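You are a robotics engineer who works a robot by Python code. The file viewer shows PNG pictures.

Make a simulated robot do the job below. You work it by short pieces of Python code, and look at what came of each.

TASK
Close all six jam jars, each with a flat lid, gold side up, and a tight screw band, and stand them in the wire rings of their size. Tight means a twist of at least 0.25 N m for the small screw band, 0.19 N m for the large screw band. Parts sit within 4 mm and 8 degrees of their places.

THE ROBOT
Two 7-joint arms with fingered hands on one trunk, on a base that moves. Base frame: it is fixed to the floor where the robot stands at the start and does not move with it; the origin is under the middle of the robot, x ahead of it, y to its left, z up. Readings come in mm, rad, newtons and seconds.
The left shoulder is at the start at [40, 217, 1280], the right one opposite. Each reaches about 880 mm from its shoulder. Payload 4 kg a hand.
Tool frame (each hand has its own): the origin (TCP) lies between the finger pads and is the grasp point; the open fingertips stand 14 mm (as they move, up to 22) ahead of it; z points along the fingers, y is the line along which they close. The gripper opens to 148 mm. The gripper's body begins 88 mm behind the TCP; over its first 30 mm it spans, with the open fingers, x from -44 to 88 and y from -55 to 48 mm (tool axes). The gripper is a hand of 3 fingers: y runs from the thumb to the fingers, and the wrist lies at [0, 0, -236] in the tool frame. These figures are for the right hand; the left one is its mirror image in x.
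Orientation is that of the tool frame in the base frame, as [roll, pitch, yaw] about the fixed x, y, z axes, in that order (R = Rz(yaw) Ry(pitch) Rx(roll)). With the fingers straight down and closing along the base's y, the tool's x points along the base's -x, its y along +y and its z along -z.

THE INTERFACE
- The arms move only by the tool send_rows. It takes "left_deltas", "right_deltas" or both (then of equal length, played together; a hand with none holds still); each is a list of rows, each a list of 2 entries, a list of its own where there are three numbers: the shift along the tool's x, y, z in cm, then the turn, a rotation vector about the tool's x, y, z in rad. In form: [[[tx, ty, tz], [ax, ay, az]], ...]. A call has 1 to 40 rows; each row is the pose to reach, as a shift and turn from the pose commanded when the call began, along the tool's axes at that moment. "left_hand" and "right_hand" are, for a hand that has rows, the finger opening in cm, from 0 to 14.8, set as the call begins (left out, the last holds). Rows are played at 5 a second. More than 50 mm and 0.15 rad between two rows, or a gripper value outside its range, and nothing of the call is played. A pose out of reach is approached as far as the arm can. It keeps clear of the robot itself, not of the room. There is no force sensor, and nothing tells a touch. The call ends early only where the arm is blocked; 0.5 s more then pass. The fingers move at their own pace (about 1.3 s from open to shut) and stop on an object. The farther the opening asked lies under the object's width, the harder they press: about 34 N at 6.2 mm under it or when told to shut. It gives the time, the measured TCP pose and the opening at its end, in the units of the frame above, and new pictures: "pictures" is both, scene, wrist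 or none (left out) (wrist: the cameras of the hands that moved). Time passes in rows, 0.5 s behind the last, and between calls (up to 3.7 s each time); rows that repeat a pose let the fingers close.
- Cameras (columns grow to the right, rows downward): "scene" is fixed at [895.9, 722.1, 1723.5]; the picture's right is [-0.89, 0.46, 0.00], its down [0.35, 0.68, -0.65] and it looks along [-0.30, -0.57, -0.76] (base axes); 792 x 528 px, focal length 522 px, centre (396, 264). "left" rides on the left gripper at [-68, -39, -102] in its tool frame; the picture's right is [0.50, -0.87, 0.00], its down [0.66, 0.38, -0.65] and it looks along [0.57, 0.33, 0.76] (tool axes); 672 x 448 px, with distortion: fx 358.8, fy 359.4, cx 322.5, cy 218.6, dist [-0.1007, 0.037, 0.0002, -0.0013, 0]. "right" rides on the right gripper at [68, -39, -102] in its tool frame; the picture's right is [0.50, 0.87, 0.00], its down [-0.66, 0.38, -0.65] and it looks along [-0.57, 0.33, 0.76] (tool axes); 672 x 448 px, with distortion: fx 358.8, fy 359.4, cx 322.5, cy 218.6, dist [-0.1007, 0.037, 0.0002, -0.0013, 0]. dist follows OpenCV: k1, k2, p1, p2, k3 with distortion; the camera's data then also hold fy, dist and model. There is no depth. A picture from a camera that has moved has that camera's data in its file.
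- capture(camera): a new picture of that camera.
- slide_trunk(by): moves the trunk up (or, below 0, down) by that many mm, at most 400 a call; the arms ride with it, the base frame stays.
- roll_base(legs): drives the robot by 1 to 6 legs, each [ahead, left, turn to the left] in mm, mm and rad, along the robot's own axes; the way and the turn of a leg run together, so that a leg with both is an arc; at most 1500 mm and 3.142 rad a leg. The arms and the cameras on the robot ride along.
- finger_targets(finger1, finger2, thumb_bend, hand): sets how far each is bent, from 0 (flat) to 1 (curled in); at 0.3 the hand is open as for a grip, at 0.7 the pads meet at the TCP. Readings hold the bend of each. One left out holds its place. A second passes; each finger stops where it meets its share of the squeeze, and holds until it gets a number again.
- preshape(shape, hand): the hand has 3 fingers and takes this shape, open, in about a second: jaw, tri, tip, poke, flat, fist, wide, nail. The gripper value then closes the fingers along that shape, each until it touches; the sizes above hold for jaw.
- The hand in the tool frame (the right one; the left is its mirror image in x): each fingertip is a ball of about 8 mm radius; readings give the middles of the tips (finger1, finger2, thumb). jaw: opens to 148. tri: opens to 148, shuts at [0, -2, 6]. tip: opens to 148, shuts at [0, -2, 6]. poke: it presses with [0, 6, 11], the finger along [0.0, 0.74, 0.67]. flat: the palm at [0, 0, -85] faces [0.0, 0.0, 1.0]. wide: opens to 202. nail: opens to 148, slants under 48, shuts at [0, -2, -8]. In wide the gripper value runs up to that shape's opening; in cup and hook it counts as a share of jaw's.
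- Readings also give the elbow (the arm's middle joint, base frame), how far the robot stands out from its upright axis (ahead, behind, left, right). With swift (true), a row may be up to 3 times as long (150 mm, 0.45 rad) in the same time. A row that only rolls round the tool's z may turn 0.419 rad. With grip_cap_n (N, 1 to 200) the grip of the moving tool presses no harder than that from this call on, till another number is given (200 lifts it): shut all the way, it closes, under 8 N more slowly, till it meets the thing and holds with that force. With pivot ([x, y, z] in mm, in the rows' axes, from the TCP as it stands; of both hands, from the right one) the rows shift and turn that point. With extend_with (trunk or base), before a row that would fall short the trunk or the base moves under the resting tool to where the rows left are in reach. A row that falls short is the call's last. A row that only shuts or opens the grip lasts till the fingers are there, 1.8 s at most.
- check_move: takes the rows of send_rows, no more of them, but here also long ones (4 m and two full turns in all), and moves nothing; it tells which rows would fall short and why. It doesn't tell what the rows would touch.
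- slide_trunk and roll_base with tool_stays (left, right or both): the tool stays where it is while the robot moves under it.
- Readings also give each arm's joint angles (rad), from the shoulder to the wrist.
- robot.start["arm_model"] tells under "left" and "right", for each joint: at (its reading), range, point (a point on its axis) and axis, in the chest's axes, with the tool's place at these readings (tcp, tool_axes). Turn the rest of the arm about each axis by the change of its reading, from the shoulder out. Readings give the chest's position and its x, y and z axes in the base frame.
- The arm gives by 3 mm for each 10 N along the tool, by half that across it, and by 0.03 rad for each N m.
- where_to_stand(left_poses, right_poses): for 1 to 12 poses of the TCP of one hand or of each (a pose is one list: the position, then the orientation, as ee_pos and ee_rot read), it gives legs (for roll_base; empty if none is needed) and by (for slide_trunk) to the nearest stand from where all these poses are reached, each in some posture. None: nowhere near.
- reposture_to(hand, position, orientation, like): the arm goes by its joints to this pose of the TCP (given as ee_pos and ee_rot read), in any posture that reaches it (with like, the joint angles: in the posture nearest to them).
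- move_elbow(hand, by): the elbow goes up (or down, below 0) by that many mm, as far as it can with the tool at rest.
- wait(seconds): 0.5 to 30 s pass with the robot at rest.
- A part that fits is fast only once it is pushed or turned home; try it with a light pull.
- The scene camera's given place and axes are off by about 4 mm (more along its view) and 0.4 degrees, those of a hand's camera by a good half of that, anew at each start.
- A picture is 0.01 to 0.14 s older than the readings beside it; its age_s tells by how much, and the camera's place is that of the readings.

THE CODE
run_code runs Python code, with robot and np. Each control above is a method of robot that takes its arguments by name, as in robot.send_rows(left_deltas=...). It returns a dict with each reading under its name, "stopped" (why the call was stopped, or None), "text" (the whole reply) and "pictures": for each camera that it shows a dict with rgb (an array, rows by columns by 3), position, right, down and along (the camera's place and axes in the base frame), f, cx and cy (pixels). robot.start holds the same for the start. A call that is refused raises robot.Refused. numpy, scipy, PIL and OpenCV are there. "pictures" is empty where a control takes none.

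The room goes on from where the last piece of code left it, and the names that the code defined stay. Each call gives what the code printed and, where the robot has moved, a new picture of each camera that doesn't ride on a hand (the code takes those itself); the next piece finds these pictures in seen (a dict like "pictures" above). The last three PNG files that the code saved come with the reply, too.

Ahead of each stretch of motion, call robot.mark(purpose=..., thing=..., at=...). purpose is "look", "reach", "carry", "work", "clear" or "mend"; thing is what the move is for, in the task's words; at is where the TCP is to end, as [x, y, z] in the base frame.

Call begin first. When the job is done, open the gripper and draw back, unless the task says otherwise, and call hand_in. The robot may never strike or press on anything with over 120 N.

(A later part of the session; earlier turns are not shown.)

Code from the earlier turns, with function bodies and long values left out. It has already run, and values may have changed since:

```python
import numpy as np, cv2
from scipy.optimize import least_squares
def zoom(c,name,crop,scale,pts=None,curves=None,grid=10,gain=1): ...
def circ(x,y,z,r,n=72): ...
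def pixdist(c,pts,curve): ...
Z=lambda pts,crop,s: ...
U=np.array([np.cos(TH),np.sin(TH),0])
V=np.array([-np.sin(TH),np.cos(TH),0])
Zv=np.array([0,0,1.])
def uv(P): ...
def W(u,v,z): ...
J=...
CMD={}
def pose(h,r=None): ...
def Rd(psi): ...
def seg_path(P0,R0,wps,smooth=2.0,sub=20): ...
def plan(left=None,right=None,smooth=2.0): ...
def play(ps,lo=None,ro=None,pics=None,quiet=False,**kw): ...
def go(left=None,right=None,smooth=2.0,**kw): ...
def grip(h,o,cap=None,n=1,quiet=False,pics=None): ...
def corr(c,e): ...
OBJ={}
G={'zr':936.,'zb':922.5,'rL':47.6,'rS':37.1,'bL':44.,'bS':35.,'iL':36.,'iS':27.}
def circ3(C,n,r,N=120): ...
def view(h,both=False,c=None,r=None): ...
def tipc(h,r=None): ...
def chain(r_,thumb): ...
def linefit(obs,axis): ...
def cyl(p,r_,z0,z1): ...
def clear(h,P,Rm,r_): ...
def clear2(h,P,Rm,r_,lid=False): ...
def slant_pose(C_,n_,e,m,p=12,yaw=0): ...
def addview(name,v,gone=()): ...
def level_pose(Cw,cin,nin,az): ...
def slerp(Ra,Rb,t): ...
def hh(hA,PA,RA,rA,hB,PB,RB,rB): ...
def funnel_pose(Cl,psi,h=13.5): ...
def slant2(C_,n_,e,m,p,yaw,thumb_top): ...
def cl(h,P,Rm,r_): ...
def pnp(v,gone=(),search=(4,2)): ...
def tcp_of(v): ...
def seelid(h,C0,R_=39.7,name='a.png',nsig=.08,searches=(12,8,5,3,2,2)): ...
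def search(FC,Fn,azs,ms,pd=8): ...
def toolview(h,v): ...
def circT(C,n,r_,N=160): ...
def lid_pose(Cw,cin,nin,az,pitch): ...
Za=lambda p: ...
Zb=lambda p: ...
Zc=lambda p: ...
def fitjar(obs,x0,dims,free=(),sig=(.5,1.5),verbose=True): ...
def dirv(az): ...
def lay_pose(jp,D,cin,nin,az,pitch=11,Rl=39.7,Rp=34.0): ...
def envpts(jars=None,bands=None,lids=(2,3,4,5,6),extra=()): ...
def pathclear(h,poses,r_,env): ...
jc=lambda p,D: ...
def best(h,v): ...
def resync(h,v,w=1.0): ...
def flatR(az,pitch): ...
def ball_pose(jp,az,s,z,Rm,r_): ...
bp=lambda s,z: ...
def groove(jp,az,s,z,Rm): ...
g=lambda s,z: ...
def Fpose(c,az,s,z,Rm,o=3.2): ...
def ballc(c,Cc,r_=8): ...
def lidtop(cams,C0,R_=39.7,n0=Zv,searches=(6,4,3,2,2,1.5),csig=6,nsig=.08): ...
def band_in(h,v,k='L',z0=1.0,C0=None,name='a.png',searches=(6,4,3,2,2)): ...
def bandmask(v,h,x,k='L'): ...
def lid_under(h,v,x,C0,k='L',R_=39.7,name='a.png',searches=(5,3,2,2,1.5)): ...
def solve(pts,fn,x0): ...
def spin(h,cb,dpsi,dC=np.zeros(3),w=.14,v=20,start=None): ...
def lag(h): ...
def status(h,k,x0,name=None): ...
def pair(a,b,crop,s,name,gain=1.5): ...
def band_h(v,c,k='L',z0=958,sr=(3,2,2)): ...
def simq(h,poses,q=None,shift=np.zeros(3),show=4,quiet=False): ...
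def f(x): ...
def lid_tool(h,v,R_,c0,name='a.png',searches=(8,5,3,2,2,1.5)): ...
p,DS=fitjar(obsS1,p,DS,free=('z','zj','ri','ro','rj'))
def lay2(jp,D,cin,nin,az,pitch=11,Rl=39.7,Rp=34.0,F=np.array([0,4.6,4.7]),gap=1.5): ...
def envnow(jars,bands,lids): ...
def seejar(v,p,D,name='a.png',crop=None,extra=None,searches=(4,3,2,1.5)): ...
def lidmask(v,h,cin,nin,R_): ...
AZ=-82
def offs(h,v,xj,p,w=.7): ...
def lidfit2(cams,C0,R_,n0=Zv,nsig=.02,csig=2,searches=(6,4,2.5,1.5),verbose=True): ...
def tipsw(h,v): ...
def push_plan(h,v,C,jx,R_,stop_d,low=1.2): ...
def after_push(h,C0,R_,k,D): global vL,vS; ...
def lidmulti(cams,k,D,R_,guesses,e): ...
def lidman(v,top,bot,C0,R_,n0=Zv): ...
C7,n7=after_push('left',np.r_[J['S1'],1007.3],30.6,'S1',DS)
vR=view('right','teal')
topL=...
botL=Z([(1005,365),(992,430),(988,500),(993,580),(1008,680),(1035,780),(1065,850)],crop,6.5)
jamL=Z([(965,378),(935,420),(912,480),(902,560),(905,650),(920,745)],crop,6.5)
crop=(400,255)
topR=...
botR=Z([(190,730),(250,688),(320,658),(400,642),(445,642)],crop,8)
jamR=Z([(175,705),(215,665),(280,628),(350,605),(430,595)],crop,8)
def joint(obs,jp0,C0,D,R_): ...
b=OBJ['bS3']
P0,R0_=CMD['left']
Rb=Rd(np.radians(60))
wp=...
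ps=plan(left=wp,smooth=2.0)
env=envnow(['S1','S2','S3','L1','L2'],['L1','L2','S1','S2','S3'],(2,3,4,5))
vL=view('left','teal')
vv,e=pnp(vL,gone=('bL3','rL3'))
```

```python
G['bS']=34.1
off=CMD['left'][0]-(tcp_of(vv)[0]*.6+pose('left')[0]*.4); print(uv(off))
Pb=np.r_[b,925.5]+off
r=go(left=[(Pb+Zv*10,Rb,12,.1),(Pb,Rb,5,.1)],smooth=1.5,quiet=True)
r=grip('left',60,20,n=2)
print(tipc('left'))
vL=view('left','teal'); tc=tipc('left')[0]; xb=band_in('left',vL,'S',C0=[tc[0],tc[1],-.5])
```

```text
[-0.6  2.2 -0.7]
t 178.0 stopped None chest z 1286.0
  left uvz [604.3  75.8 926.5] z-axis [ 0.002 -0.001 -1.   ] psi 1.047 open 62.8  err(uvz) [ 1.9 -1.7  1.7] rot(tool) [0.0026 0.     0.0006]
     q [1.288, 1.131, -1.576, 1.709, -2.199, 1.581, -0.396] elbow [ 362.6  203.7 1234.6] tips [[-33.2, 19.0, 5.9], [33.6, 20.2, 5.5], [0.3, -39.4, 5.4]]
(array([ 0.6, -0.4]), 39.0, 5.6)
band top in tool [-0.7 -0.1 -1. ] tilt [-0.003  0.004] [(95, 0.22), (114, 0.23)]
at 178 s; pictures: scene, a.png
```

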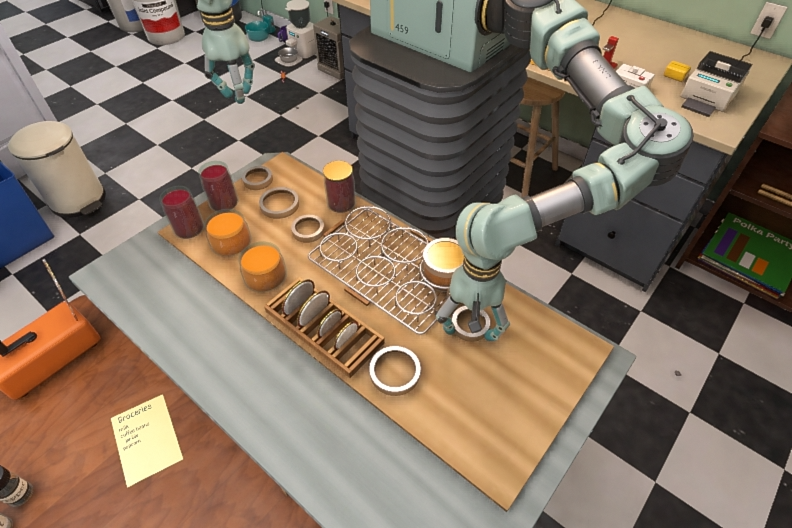

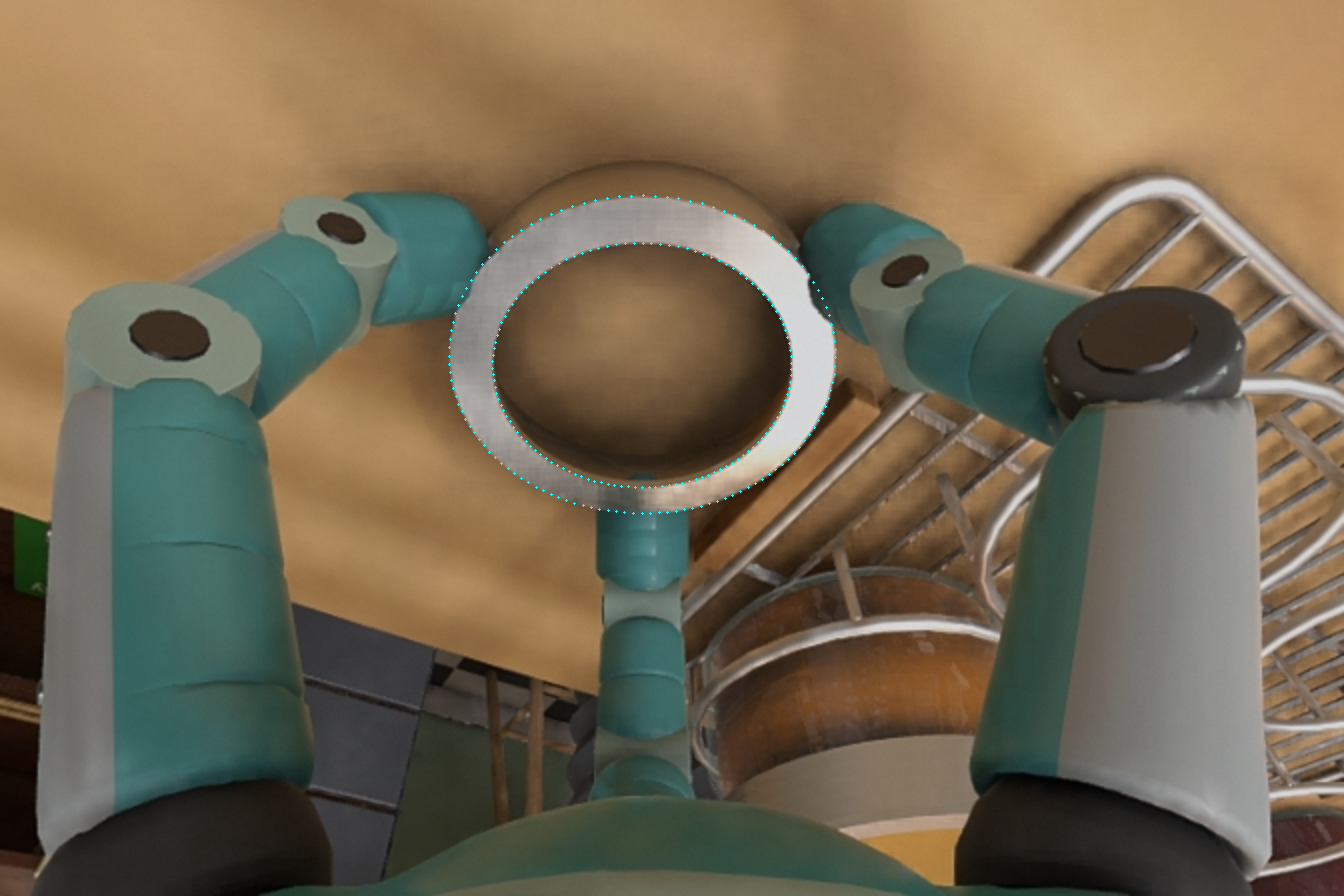

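```python
def wind_to(h,mk,psi0,q7t=2.8):
    """mk(psi)->poses; pick the final psi that ends with the wrist near its anticlockwise end"""
    sg=1 if h=='left' else -1; psi=psi0
    for it in range(3):
        q=simq(h,mk(psi),quiet=True); psi+=q7t-sg*q[6]
        if sg*q[6]>2.99: psi-=.4
    return psi
P0,R0_=CMD['left']; cb=np.array([xb[0],xb[1],0.]); psi0=np.radians(60); jp=J['S1']
def mk(psi):
    Ph=np.r_[jp,1037]-Rd(psi)@cb+off; d=psi-psi0
    return seg_path(P0,R0_,[(P0+Zv*55,None,16,.14),(P0+Zv*105+(Ph-P0)*[.15,.15,0],-d*.2,26,.14),(Ph+Zv*12+(P0-Ph)*[.1,.1,0],-d*.68,30,.14),(Ph,-d*.12,18,.14)],2.0)
psi1=wind_to('left',mk,2.8,2.7); ps={'left':mk(psi1)}; print(round(psi1,2),len(ps['left']),pathclear('left',ps['left'][2:],41,envnow(['S1','L2'],['S2','L2'],(2,3,4,5)))); simq('left',ps['left'],show=6)
robot.mark(purpose='carry',thing='small screw band',at=list(np.r_[jp,1012]))
r=play(ps)
vL=view('left','teal'); xb=band_in('left',vL,'S',C0=xb[:3],name=None); Cl,Cb=lid_under('left',vL,xb,np.r_[jp,1007],k='S',R_=30.7)
```

```text
3.44 23 (14.2, 20, 17, [493.0, -356.0, 1009.0])
0 [ 1.29  1.13 -1.58  1.69 -2.19  1.58 -0.41] [ 361.8  200.5 1235.8] 0.0
6 [ 1.44  1.12 -1.51  1.87 -2.23  1.86 -0.01] [ 369.6  199.5 1265.2] 0.0
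12 [ 1.37  0.84 -1.35  2.11 -2.37  2.11  1.2 ] [ 447.7  134.9 1239.4] 0.0
18 [ 1.31  0.38 -1.26  2.11 -2.58  2.38  2.27] [ 525.3   -7.  1204.3] 0.0
22 [ 1.28  0.22 -1.29  2.04 -2.66  2.41  2.7 ] [ 535.3  -64.8 1190.6] 0.0
t 183.8 stopped None chest z 1283.7
  left uvz [ 518.9 -332.3 1035.3] z-axis [ 0.001  0.004 -1.   ] psi -2.844 open 62.8  err(uvz) [ 2.  -0.8 -1. ] rot(tool) [0.0036 0.002  0.0005]
     q [1.312, 0.22, -1.314, 2.051, -2.604, 2.37, 2.754] elbow [ 537.9  -65.3 1199.1] tips [[-33.9, 19.7, 5.6], [33.4, 19.2, 6.1], [0.3, -39.4, 5.4]]
band top in tool [-0.5 -0.4 -1.2] tilt [-0.003 -0.003] [(91, 0.26), (120, 0.18)]
lid top [ 514.2 -334.2 1008.9] [(83, 0.14)] band top [ 517.4 -332.3 1037.8] band-lid [ 3.2  1.9 28.9]
at 184 s; pictures: scene, a.png
```

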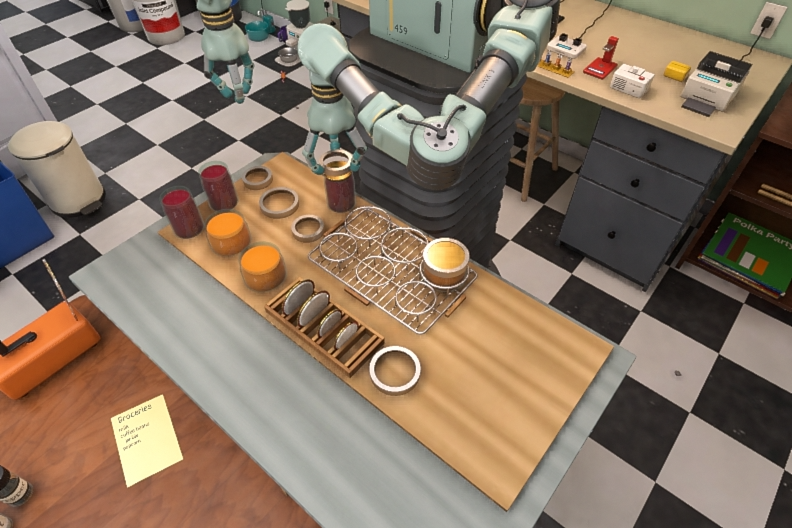

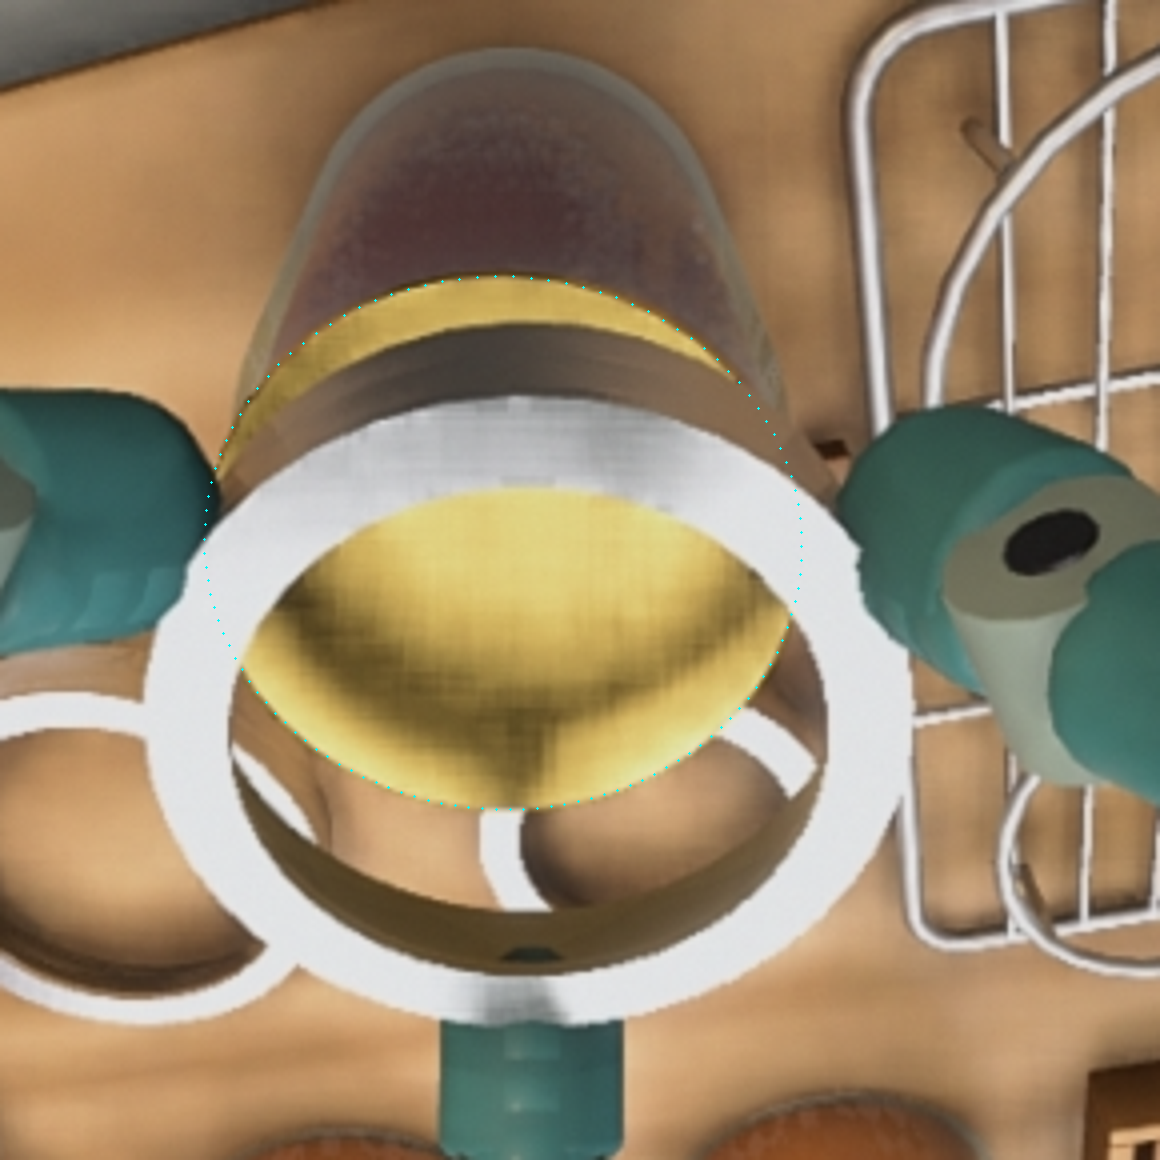

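```python
P0,R0_=CMD['left']; d=W(-2.7,-1.9,-10.0)
r=go(left=[(P0+d,R0_,4,.1)],smooth=1.0,quiet=True)
vL=view('left','teal'); xb=band_in('left',vL,'S',C0=xb[:3],name=None); Cl,Cb=lid_under('left',vL,xb,Cl,k='S',R_=30.9)
print(uv(tcp_of(vL)[0]),uv(pose('left')[0]),uv(CMD['left'][0]))
```

```text
band top in tool [-0.4 -0.3 -1.1] tilt [-0.003 -0.   ] [(77, 0.27), (120, 0.15)]
lid top [ 515.4 -332.8 1006.5] [(49, 0.14)] band top [ 515.1 -332.7 1027.4] band-lid [-0.3  0.  20.8]
[ 515.7 -332.9 1026.3] [ 515.7 -334.8 1027.6] [ 514.2 -333.4 1026.3]
at 185 s; pictures: scene, a.png
```

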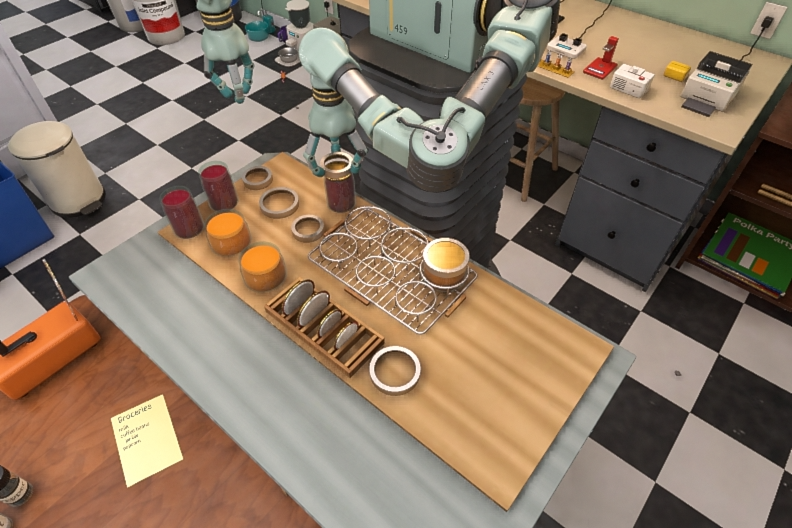

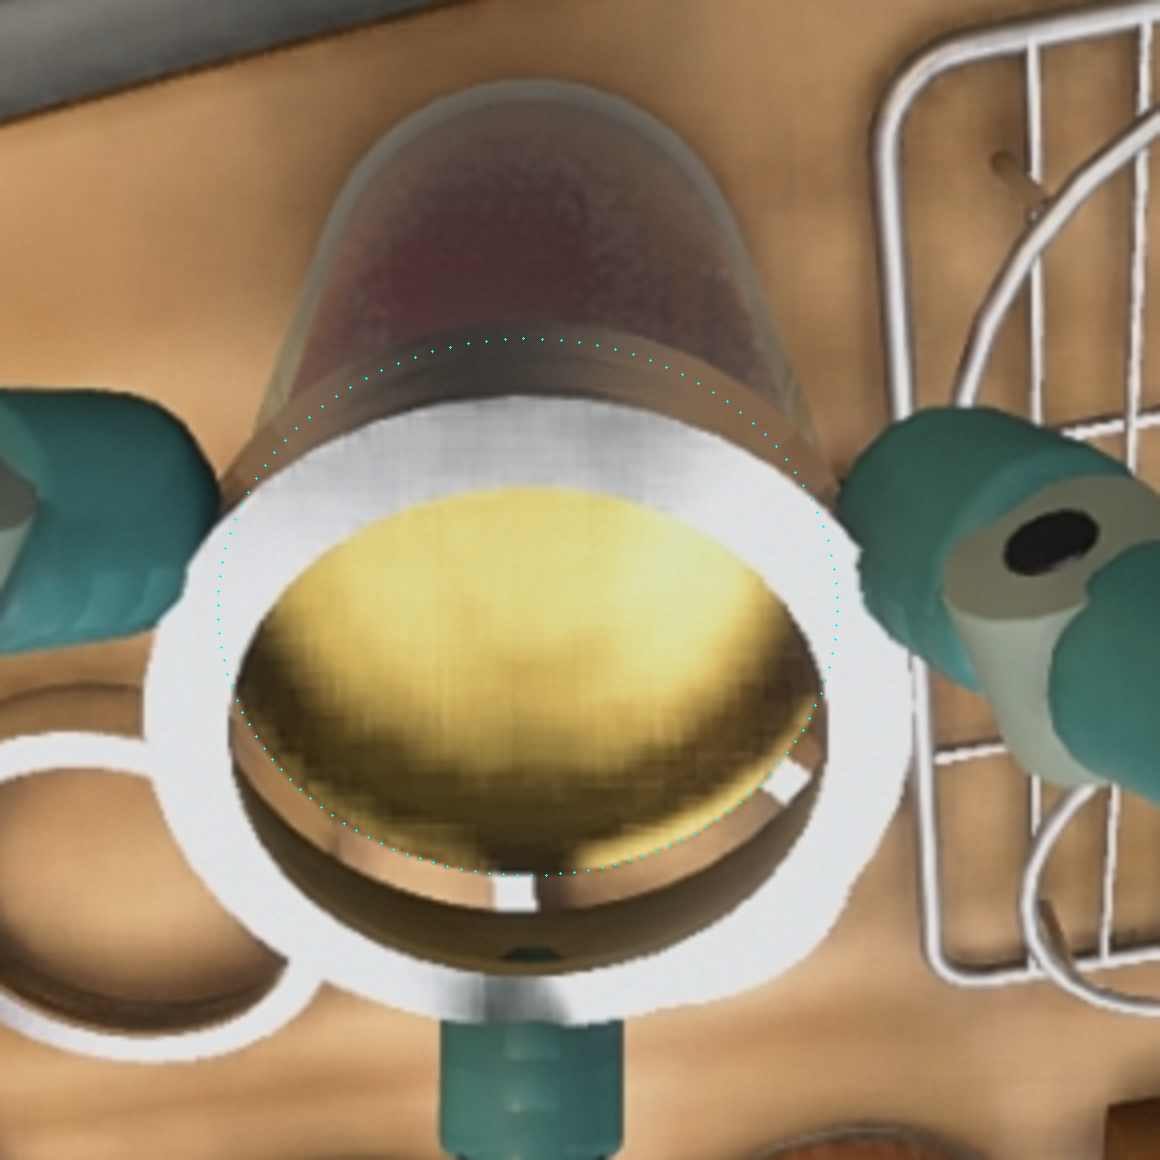

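```python
P0,R0_=CMD['left']
r=go(left=[(P0+W(.2,0,-15.3),R0_,3,.1)],smooth=1.0,quiet=True)
vL,xb=status('left','S',xb)
zoom(vL,'a.png',(190,0,480,290),4,grid=0,curves=[circ3(Cl,Zv,30.9)])
vR0=view('right','teal'); print(band_h(vR0,np.r_[jp,0],'S',z0=996)); zoom(vR0,'b.png',(400,255,470,400),8,grid=0,gain=1.6)
```

```text
band top in tool [-0.6 -0.6 -1.5] tilt [-0.004 -0.001] [(85, 0.21), (120, 0.19)]
band top cam [ 513.9 -333.1 1014.7] read [ 514.3 -333.3 1014.6] cmd [ 513.6 -333.  1012.5] lag z,yaw (2.1, -0.0005) cam yaw lag 0.0013 q7 2.766 (array([-0.4, -0.4]), 39.0, 5.7)
[998.43, 910.15]
at 187 s; pictures: scene, a.png, b.png
```

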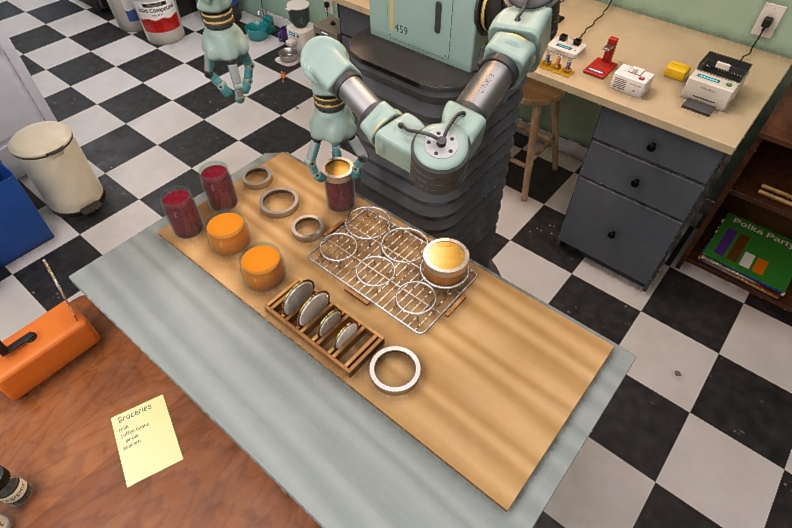

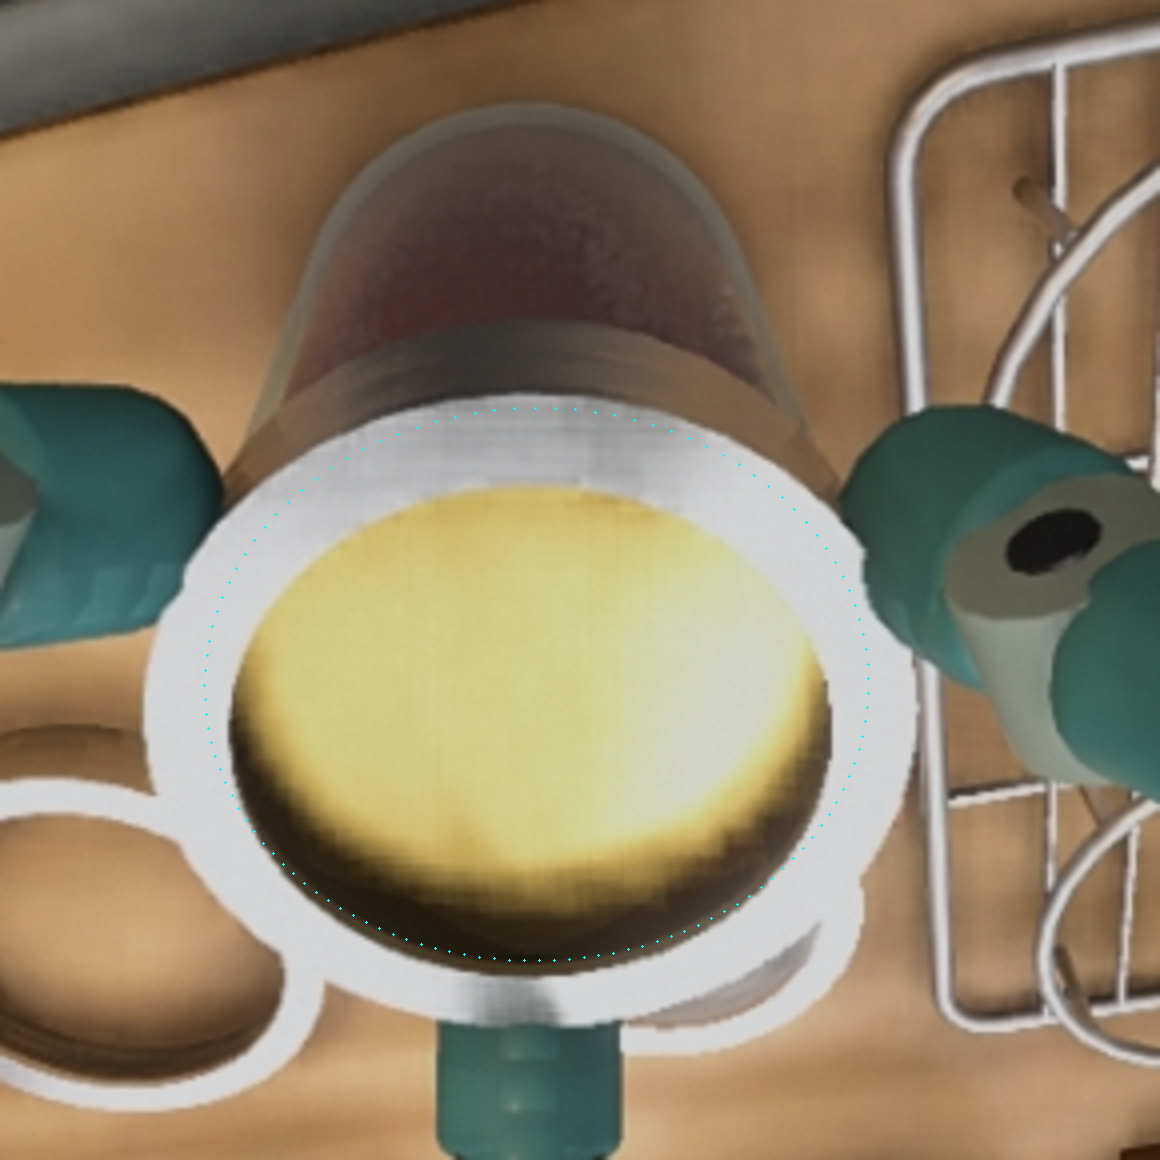

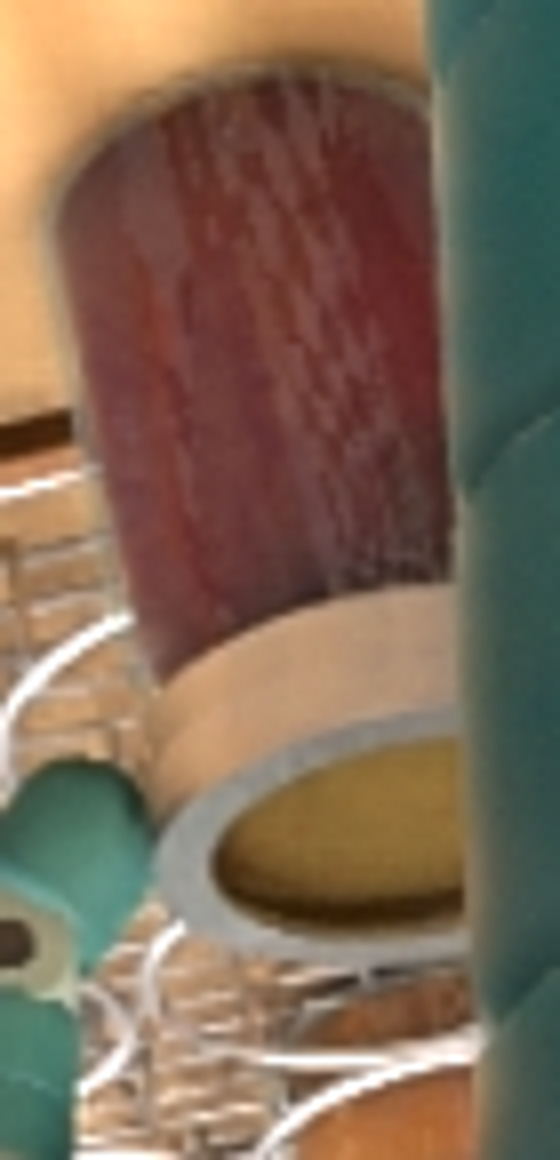

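```python
cb=xb[:3].copy()
robot.mark(purpose='work',thing='small screw band',at=list(np.r_[jp,1008]))
ps={'left':spin('left',cb,-5.6,-Zv*4.3,w=.146)}; print(len(ps['left']))
r=play(ps,grip_cap_n=25)
vL,xb=status('left','S',xb)
zoom(vL,'a.png',(190,0,480,290),4,grid=0)
vR1=view('right','teal'); print(band_h(vR1,np.r_[jp,0],'S',z0=994)); pair(vR0,vR1,(400,255,470,400),8,'b.png')
```

```text
40
t 195.2 stopped None chest z 1284.3
  left uvz [ 515.2 -333.1 1010. ] z-axis [-0.003  0.001 -1.   ] psi -2.160 open 63.1  err(uvz) [ 0.7 -0.3  3.3] rot(tool) [ 0.0026 -0.001  -0.0003]
     q [1.854, 0.157, -2.028, 2.047, -1.852, 1.276, -2.278] elbow [ 538.6  -83.8 1371. ] tips [[-33.9, 19.7, 5.6], [34.3, 18.7, 4.6], [0.3, -39.4, 5.4]]
band top in tool [-0.6 -0.9 -2. ] tilt [-0.002  0.001] [(88, 0.26), (120, 0.15)]
band top cam [ 512.9 -330.9 1010. ] read [ 514.2 -333.1 1012. ] cmd [ 513.4 -332.8 1008.7] lag z,yaw (3.3, 0.0003) cam yaw lag 0.0019 q7 -2.278 (array([-0.1, -0.2]), 39.2, 5.2)
[995.32, 911.48]
at 195 s; pictures: scene, a.png, b.png
```

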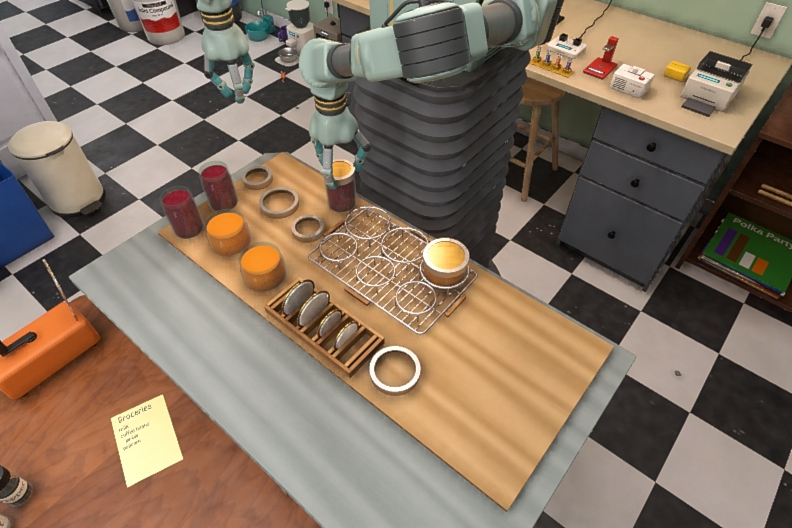

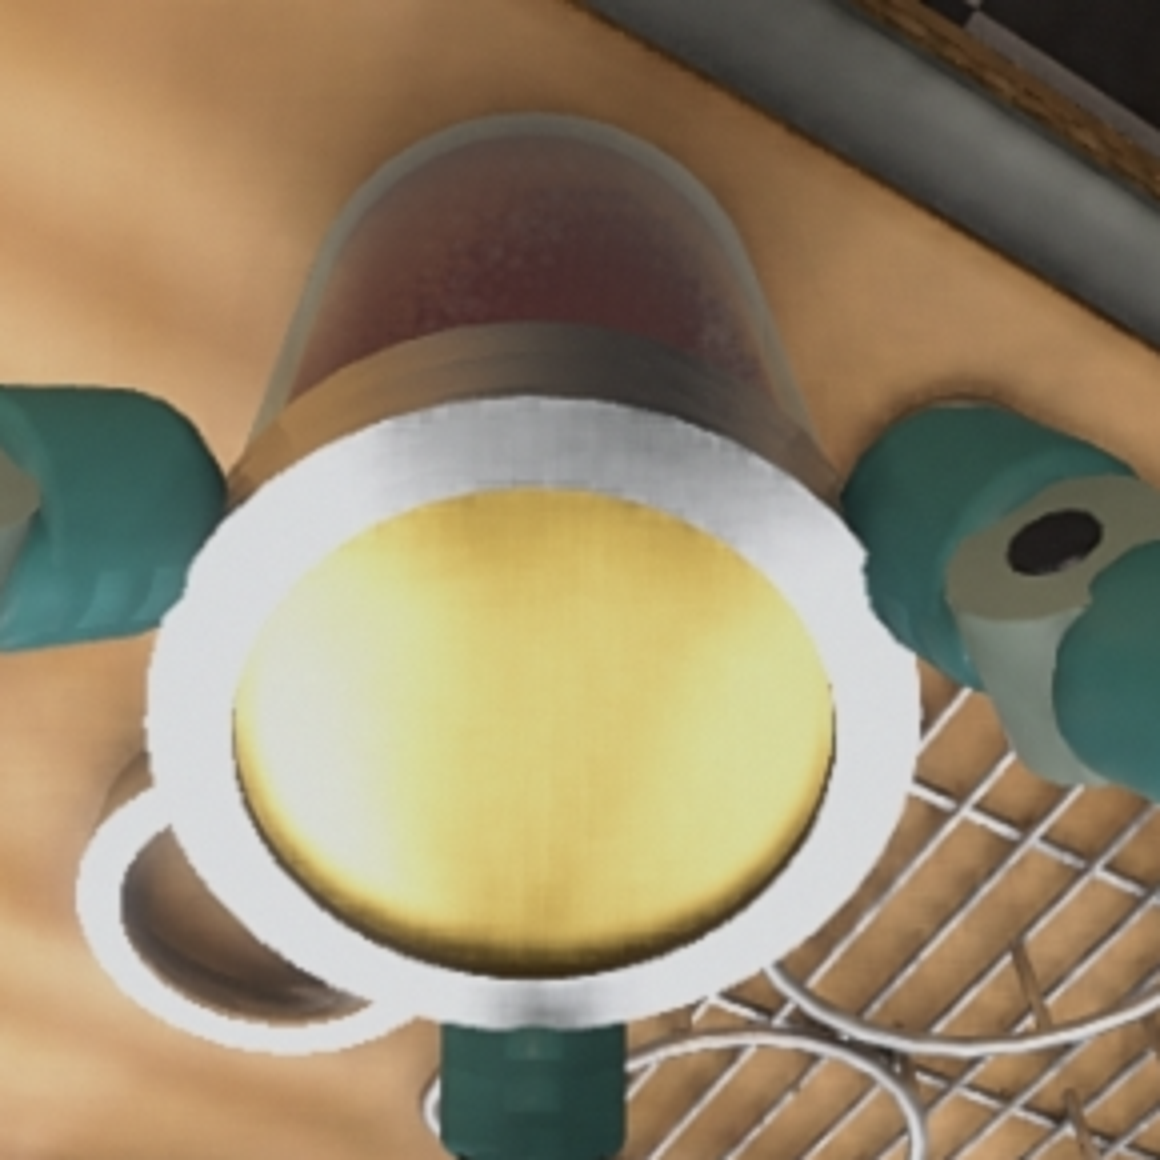

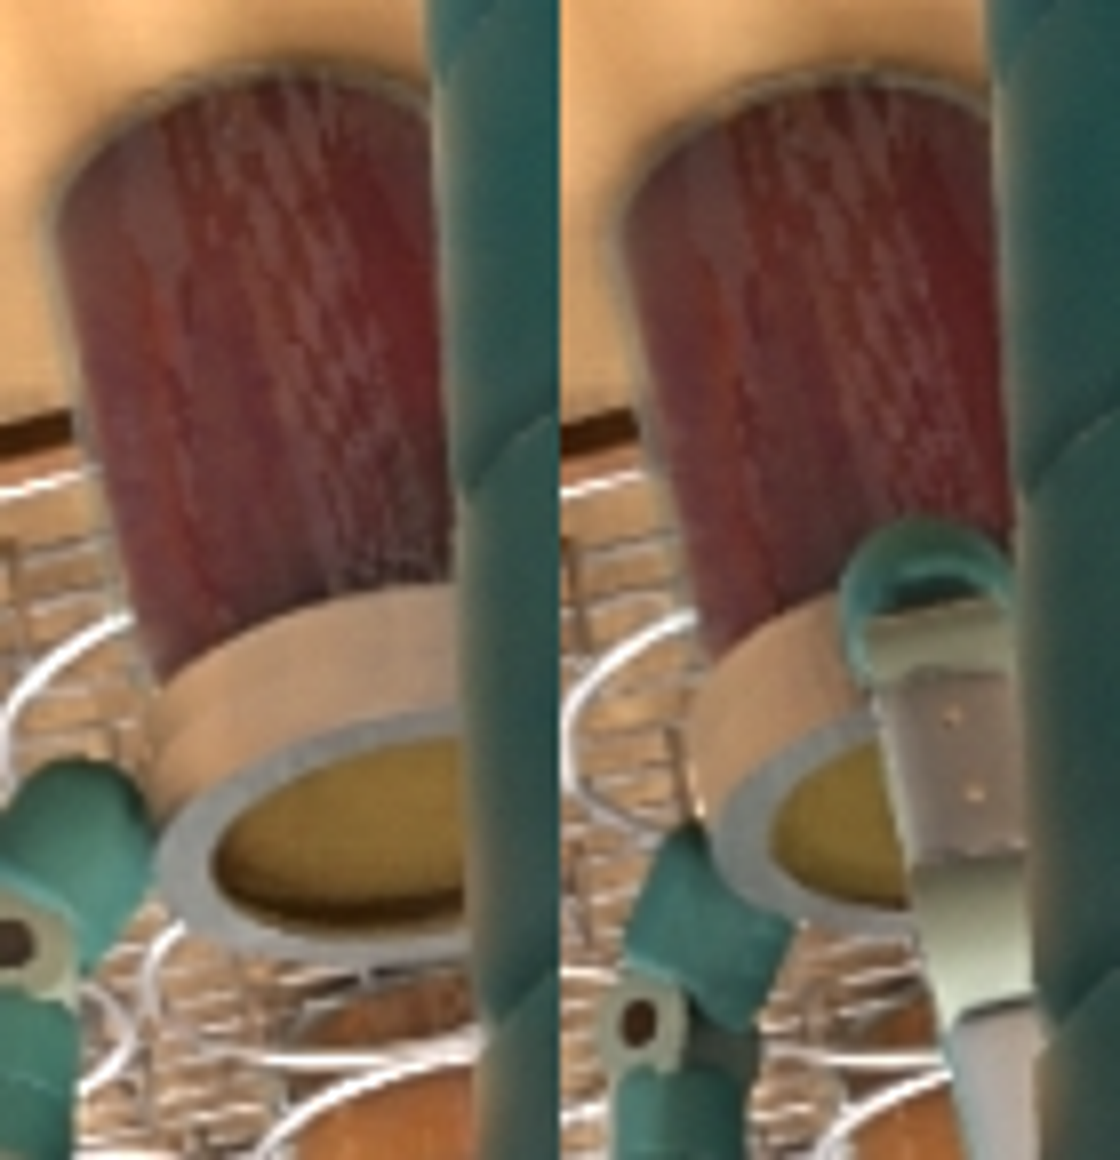

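```python
cb=xb[:3].copy()
p1=spin('left',cb,-.16,-Zv*5.8,w=.055); p2=spin('left',cb,-.48,-Zv*.6,w=.1,start=p1[-1])
r=play({'left':p1+p2},lo=57,grip_cap_n=34)
vL,xb=status('left','S',xb)
zoom(vL,'a.png',(190,0,480,290),4,grid=0)
vR2=view('right','teal'); print(band_h(vR2,np.r_[jp,0],'S',z0=994)); pair(vR1,vR2,(400,255,470,400),8,'b.png')
```

```text
t 197.6 stopped None chest z 1284.3
  left uvz [ 516.6 -333.1 1007.9] z-axis [ 0.006  0.004 -1.   ] psi -2.797 open 63.0  err(uvz) [2.3 0.4 7.6] rot(tool) [ 0.0016  0.007  -0.0033]
     q [1.892, 0.129, -2.079, 2.044, -1.812, 1.206, -2.89] elbow [ 536.2  -94.5 1386.1] tips [[-33.4, 18.9, 4.4], [34.3, 18.7, 4.6], [-0.3, -38.3, 5.1]]
band top in tool [-0.5 -0.7 -3.4] tilt [ 0.001 -0.008] [(82, 0.49), (119, 0.11)]
band top cam [ 515.8 -332.8 1009.2] read [ 515.8 -332.6 1011.3] cmd [ 513.5 -333.  1003.7] lag z,yaw (7.6, 0.0033) cam yaw lag 0.0016 q7 -2.89 (array([0.4, 0.3]), 38.6, 4.7)
[993.53, 910.25]
at 198 s; pictures: scene, a.png, b.png
```

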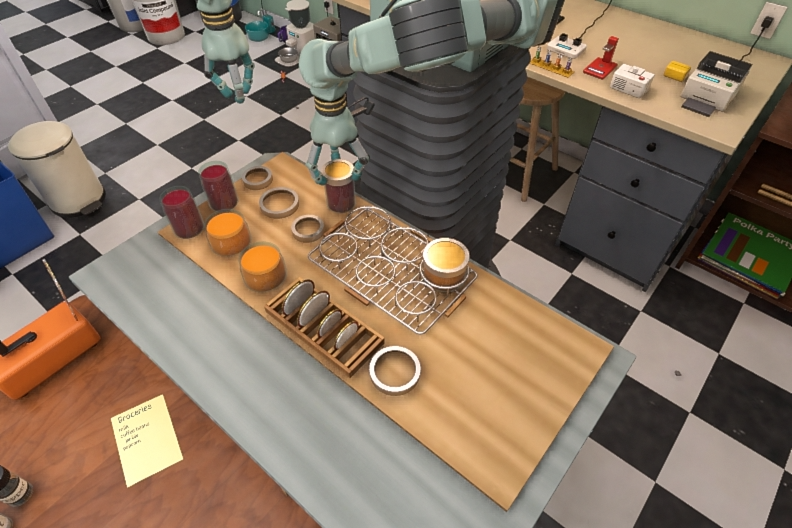

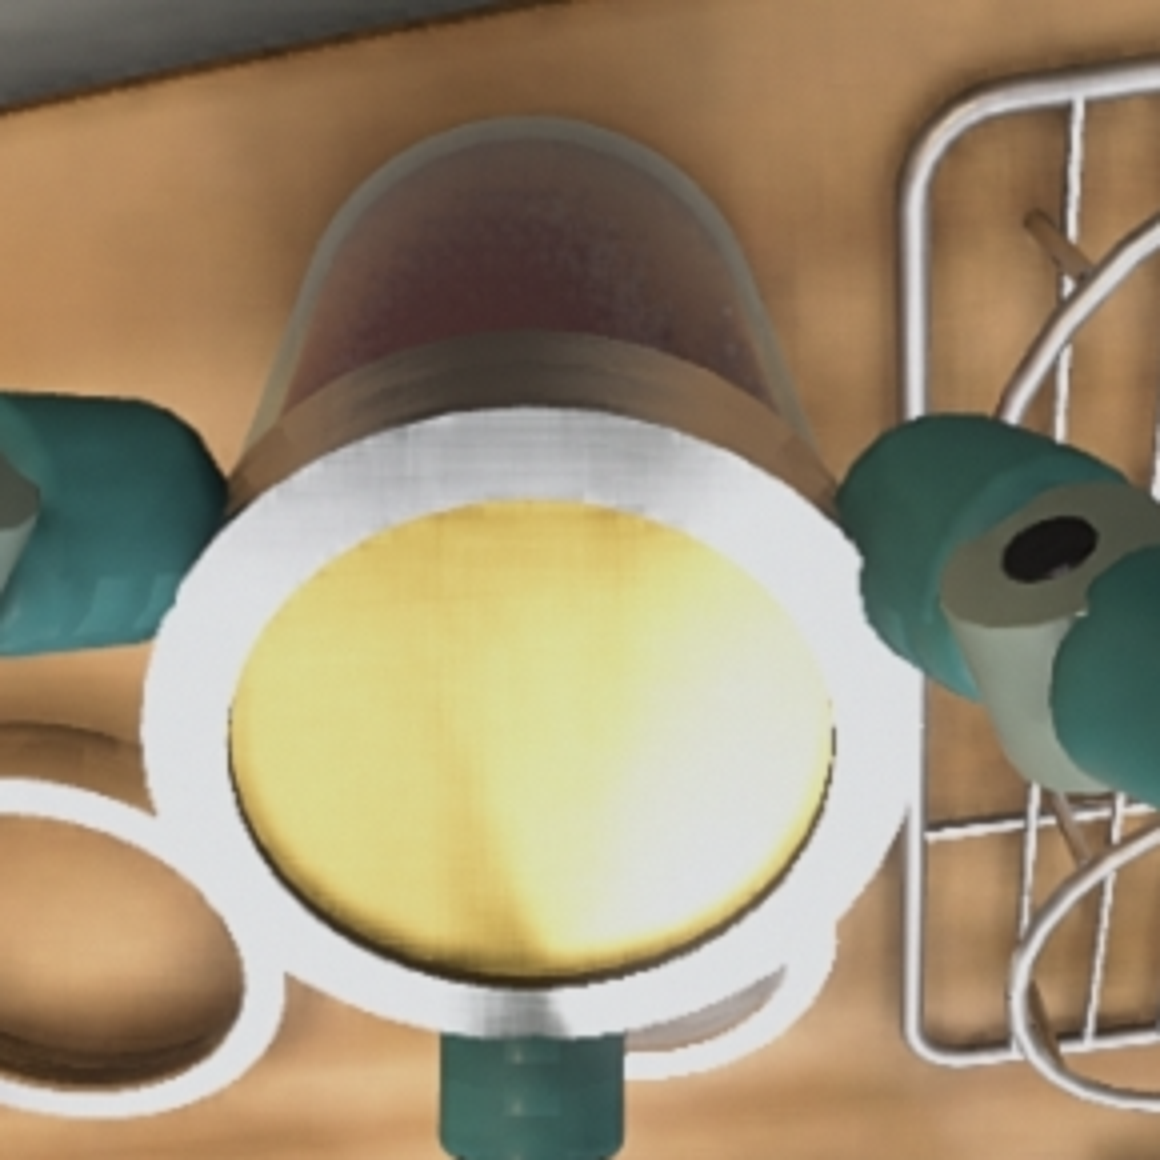

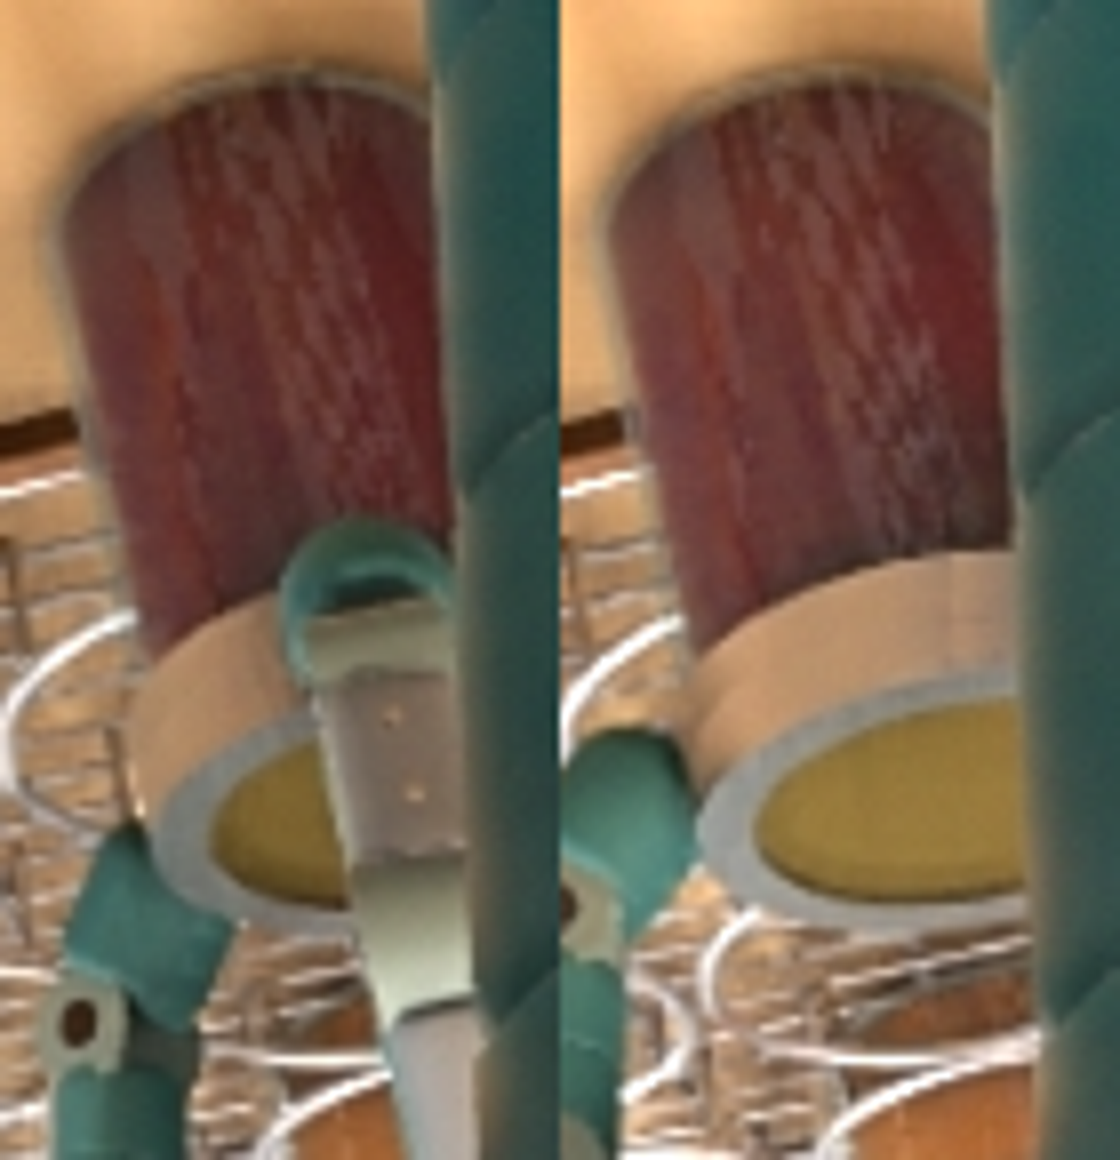

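```python
def regrip(h,k,v,x,dpsi=2.1,ztop=-.3):
    """take off the press, open, wind back about the jar's axis and grip the band again with its top at tool z=ztop"""
    o=2*G['b'+k]; P_,R_=best(h,v); cb=x[:3].copy(); Cband=P_+R_@cb; P0,R0_=CMD[h]; lagz=P_[2]-P0[2]
    kw=lambda a:{'lo' if h=='left' else 'ro':a}
    if lagz>2.5: play({h:[(P0+Zv*(lagz+.5)*t,R0_) for t in (.55,1)]},quiet=True)
    P0,R0_=CMD[h]; c0=np.array([cb[0],cb[1],ztop]); dC=Cband-(P0+R0_@c0); dC[:2]*=.4; dC[2]-=1
    play({h:[CMD[h]]+spin(h,c0,dpsi,dC,w=.146)},quiet=True,**kw(o+18))
    grip(h,o-11,34,n=2,quiet=True); tc=tipc(h)[0]
    return status(h,k,np.r_[tc,-1.])
vL,xb=regrip('left','S',vL,xb)
```

```text
band top in tool [-1.4 -0.8 -2. ] tilt [ 0.011 -0.005] [(86, 0.52), (120, 0.16)]
band top cam [ 515.2 -335.8 1009.3] read [ 517.  -334.5 1011.2] cmd [ 515.  -333.5 1011. ] lag z,yaw (0.3, -0.0017) cam yaw lag 0.0003 q7 -0.873 (array([-0.1, -0.3]), 38.3, 5.0)
at 205 s; pictures: scene
```

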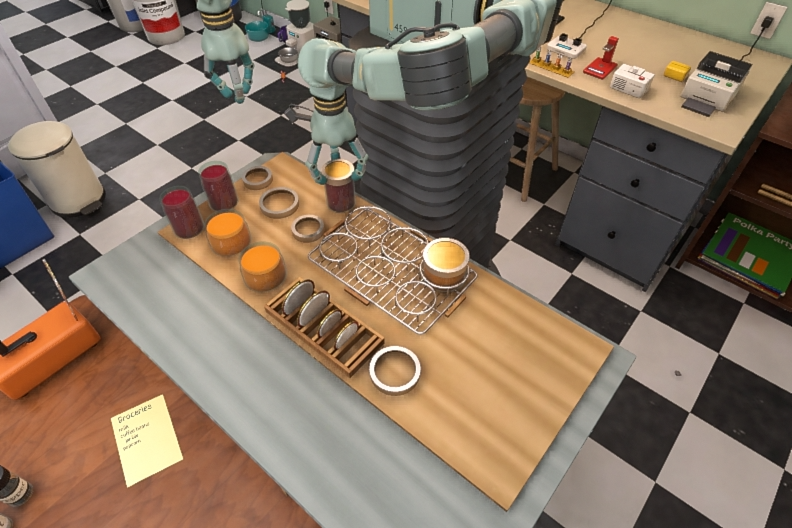

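```python
cb=xb[:3].copy()
p1=spin('left',cb,-.25,-Zv*9.5,w=.065); p2=spin('left',cb,-.85,-Zv*.6,w=.12,start=p1[-1])
r=play({'left':p1+p2})
vL,xb=status('left','S',xb)
zoom(vL,'a.png',(190,0,480,290),4,grid=0)
vR3=view('right','teal'); print(band_h(vR3,np.r_[jp,0],'S',z0=993)); pair(vR2,vR3,(400,255,470,400),8,'b.png')
```

```text
t 208.4 stopped None chest z 1285.2
  left uvz [ 517.7 -333.3 1007.1] z-axis [ 0.006  0.002 -1.   ] psi -1.786 open 63.2  err(uvz) [ 1.7 -1.   8.3] rot(tool) [-0.0056  0.003  -0.0143]
     q [1.836, 0.159, -2.018, 2.039, -1.876, 1.299, -1.911] elbow [ 540.   -87.  1364.2] tips [[-32.1, 20.3, 3.9], [33.8, 17.7, 4.9], [0.4, -38.6, 5.1]]
band top in tool [-0.5 -0.9 -3.1] tilt [ 0.002 -0.003] [(88, 0.28), (120, 0.23)]
band top cam [ 516.2 -333.8 1009.1] read [ 516.7 -333.6 1010.2] cmd [ 515.1 -332.6 1001.9] lag z,yaw (8.3, 0.0143) cam yaw lag 0.0150 q7 -1.911 (array([ 0.1, -0.4]), 38.2, 4.6)
[993.01, 910.15]
at 208 s; pictures: scene, a.png, b.png
```

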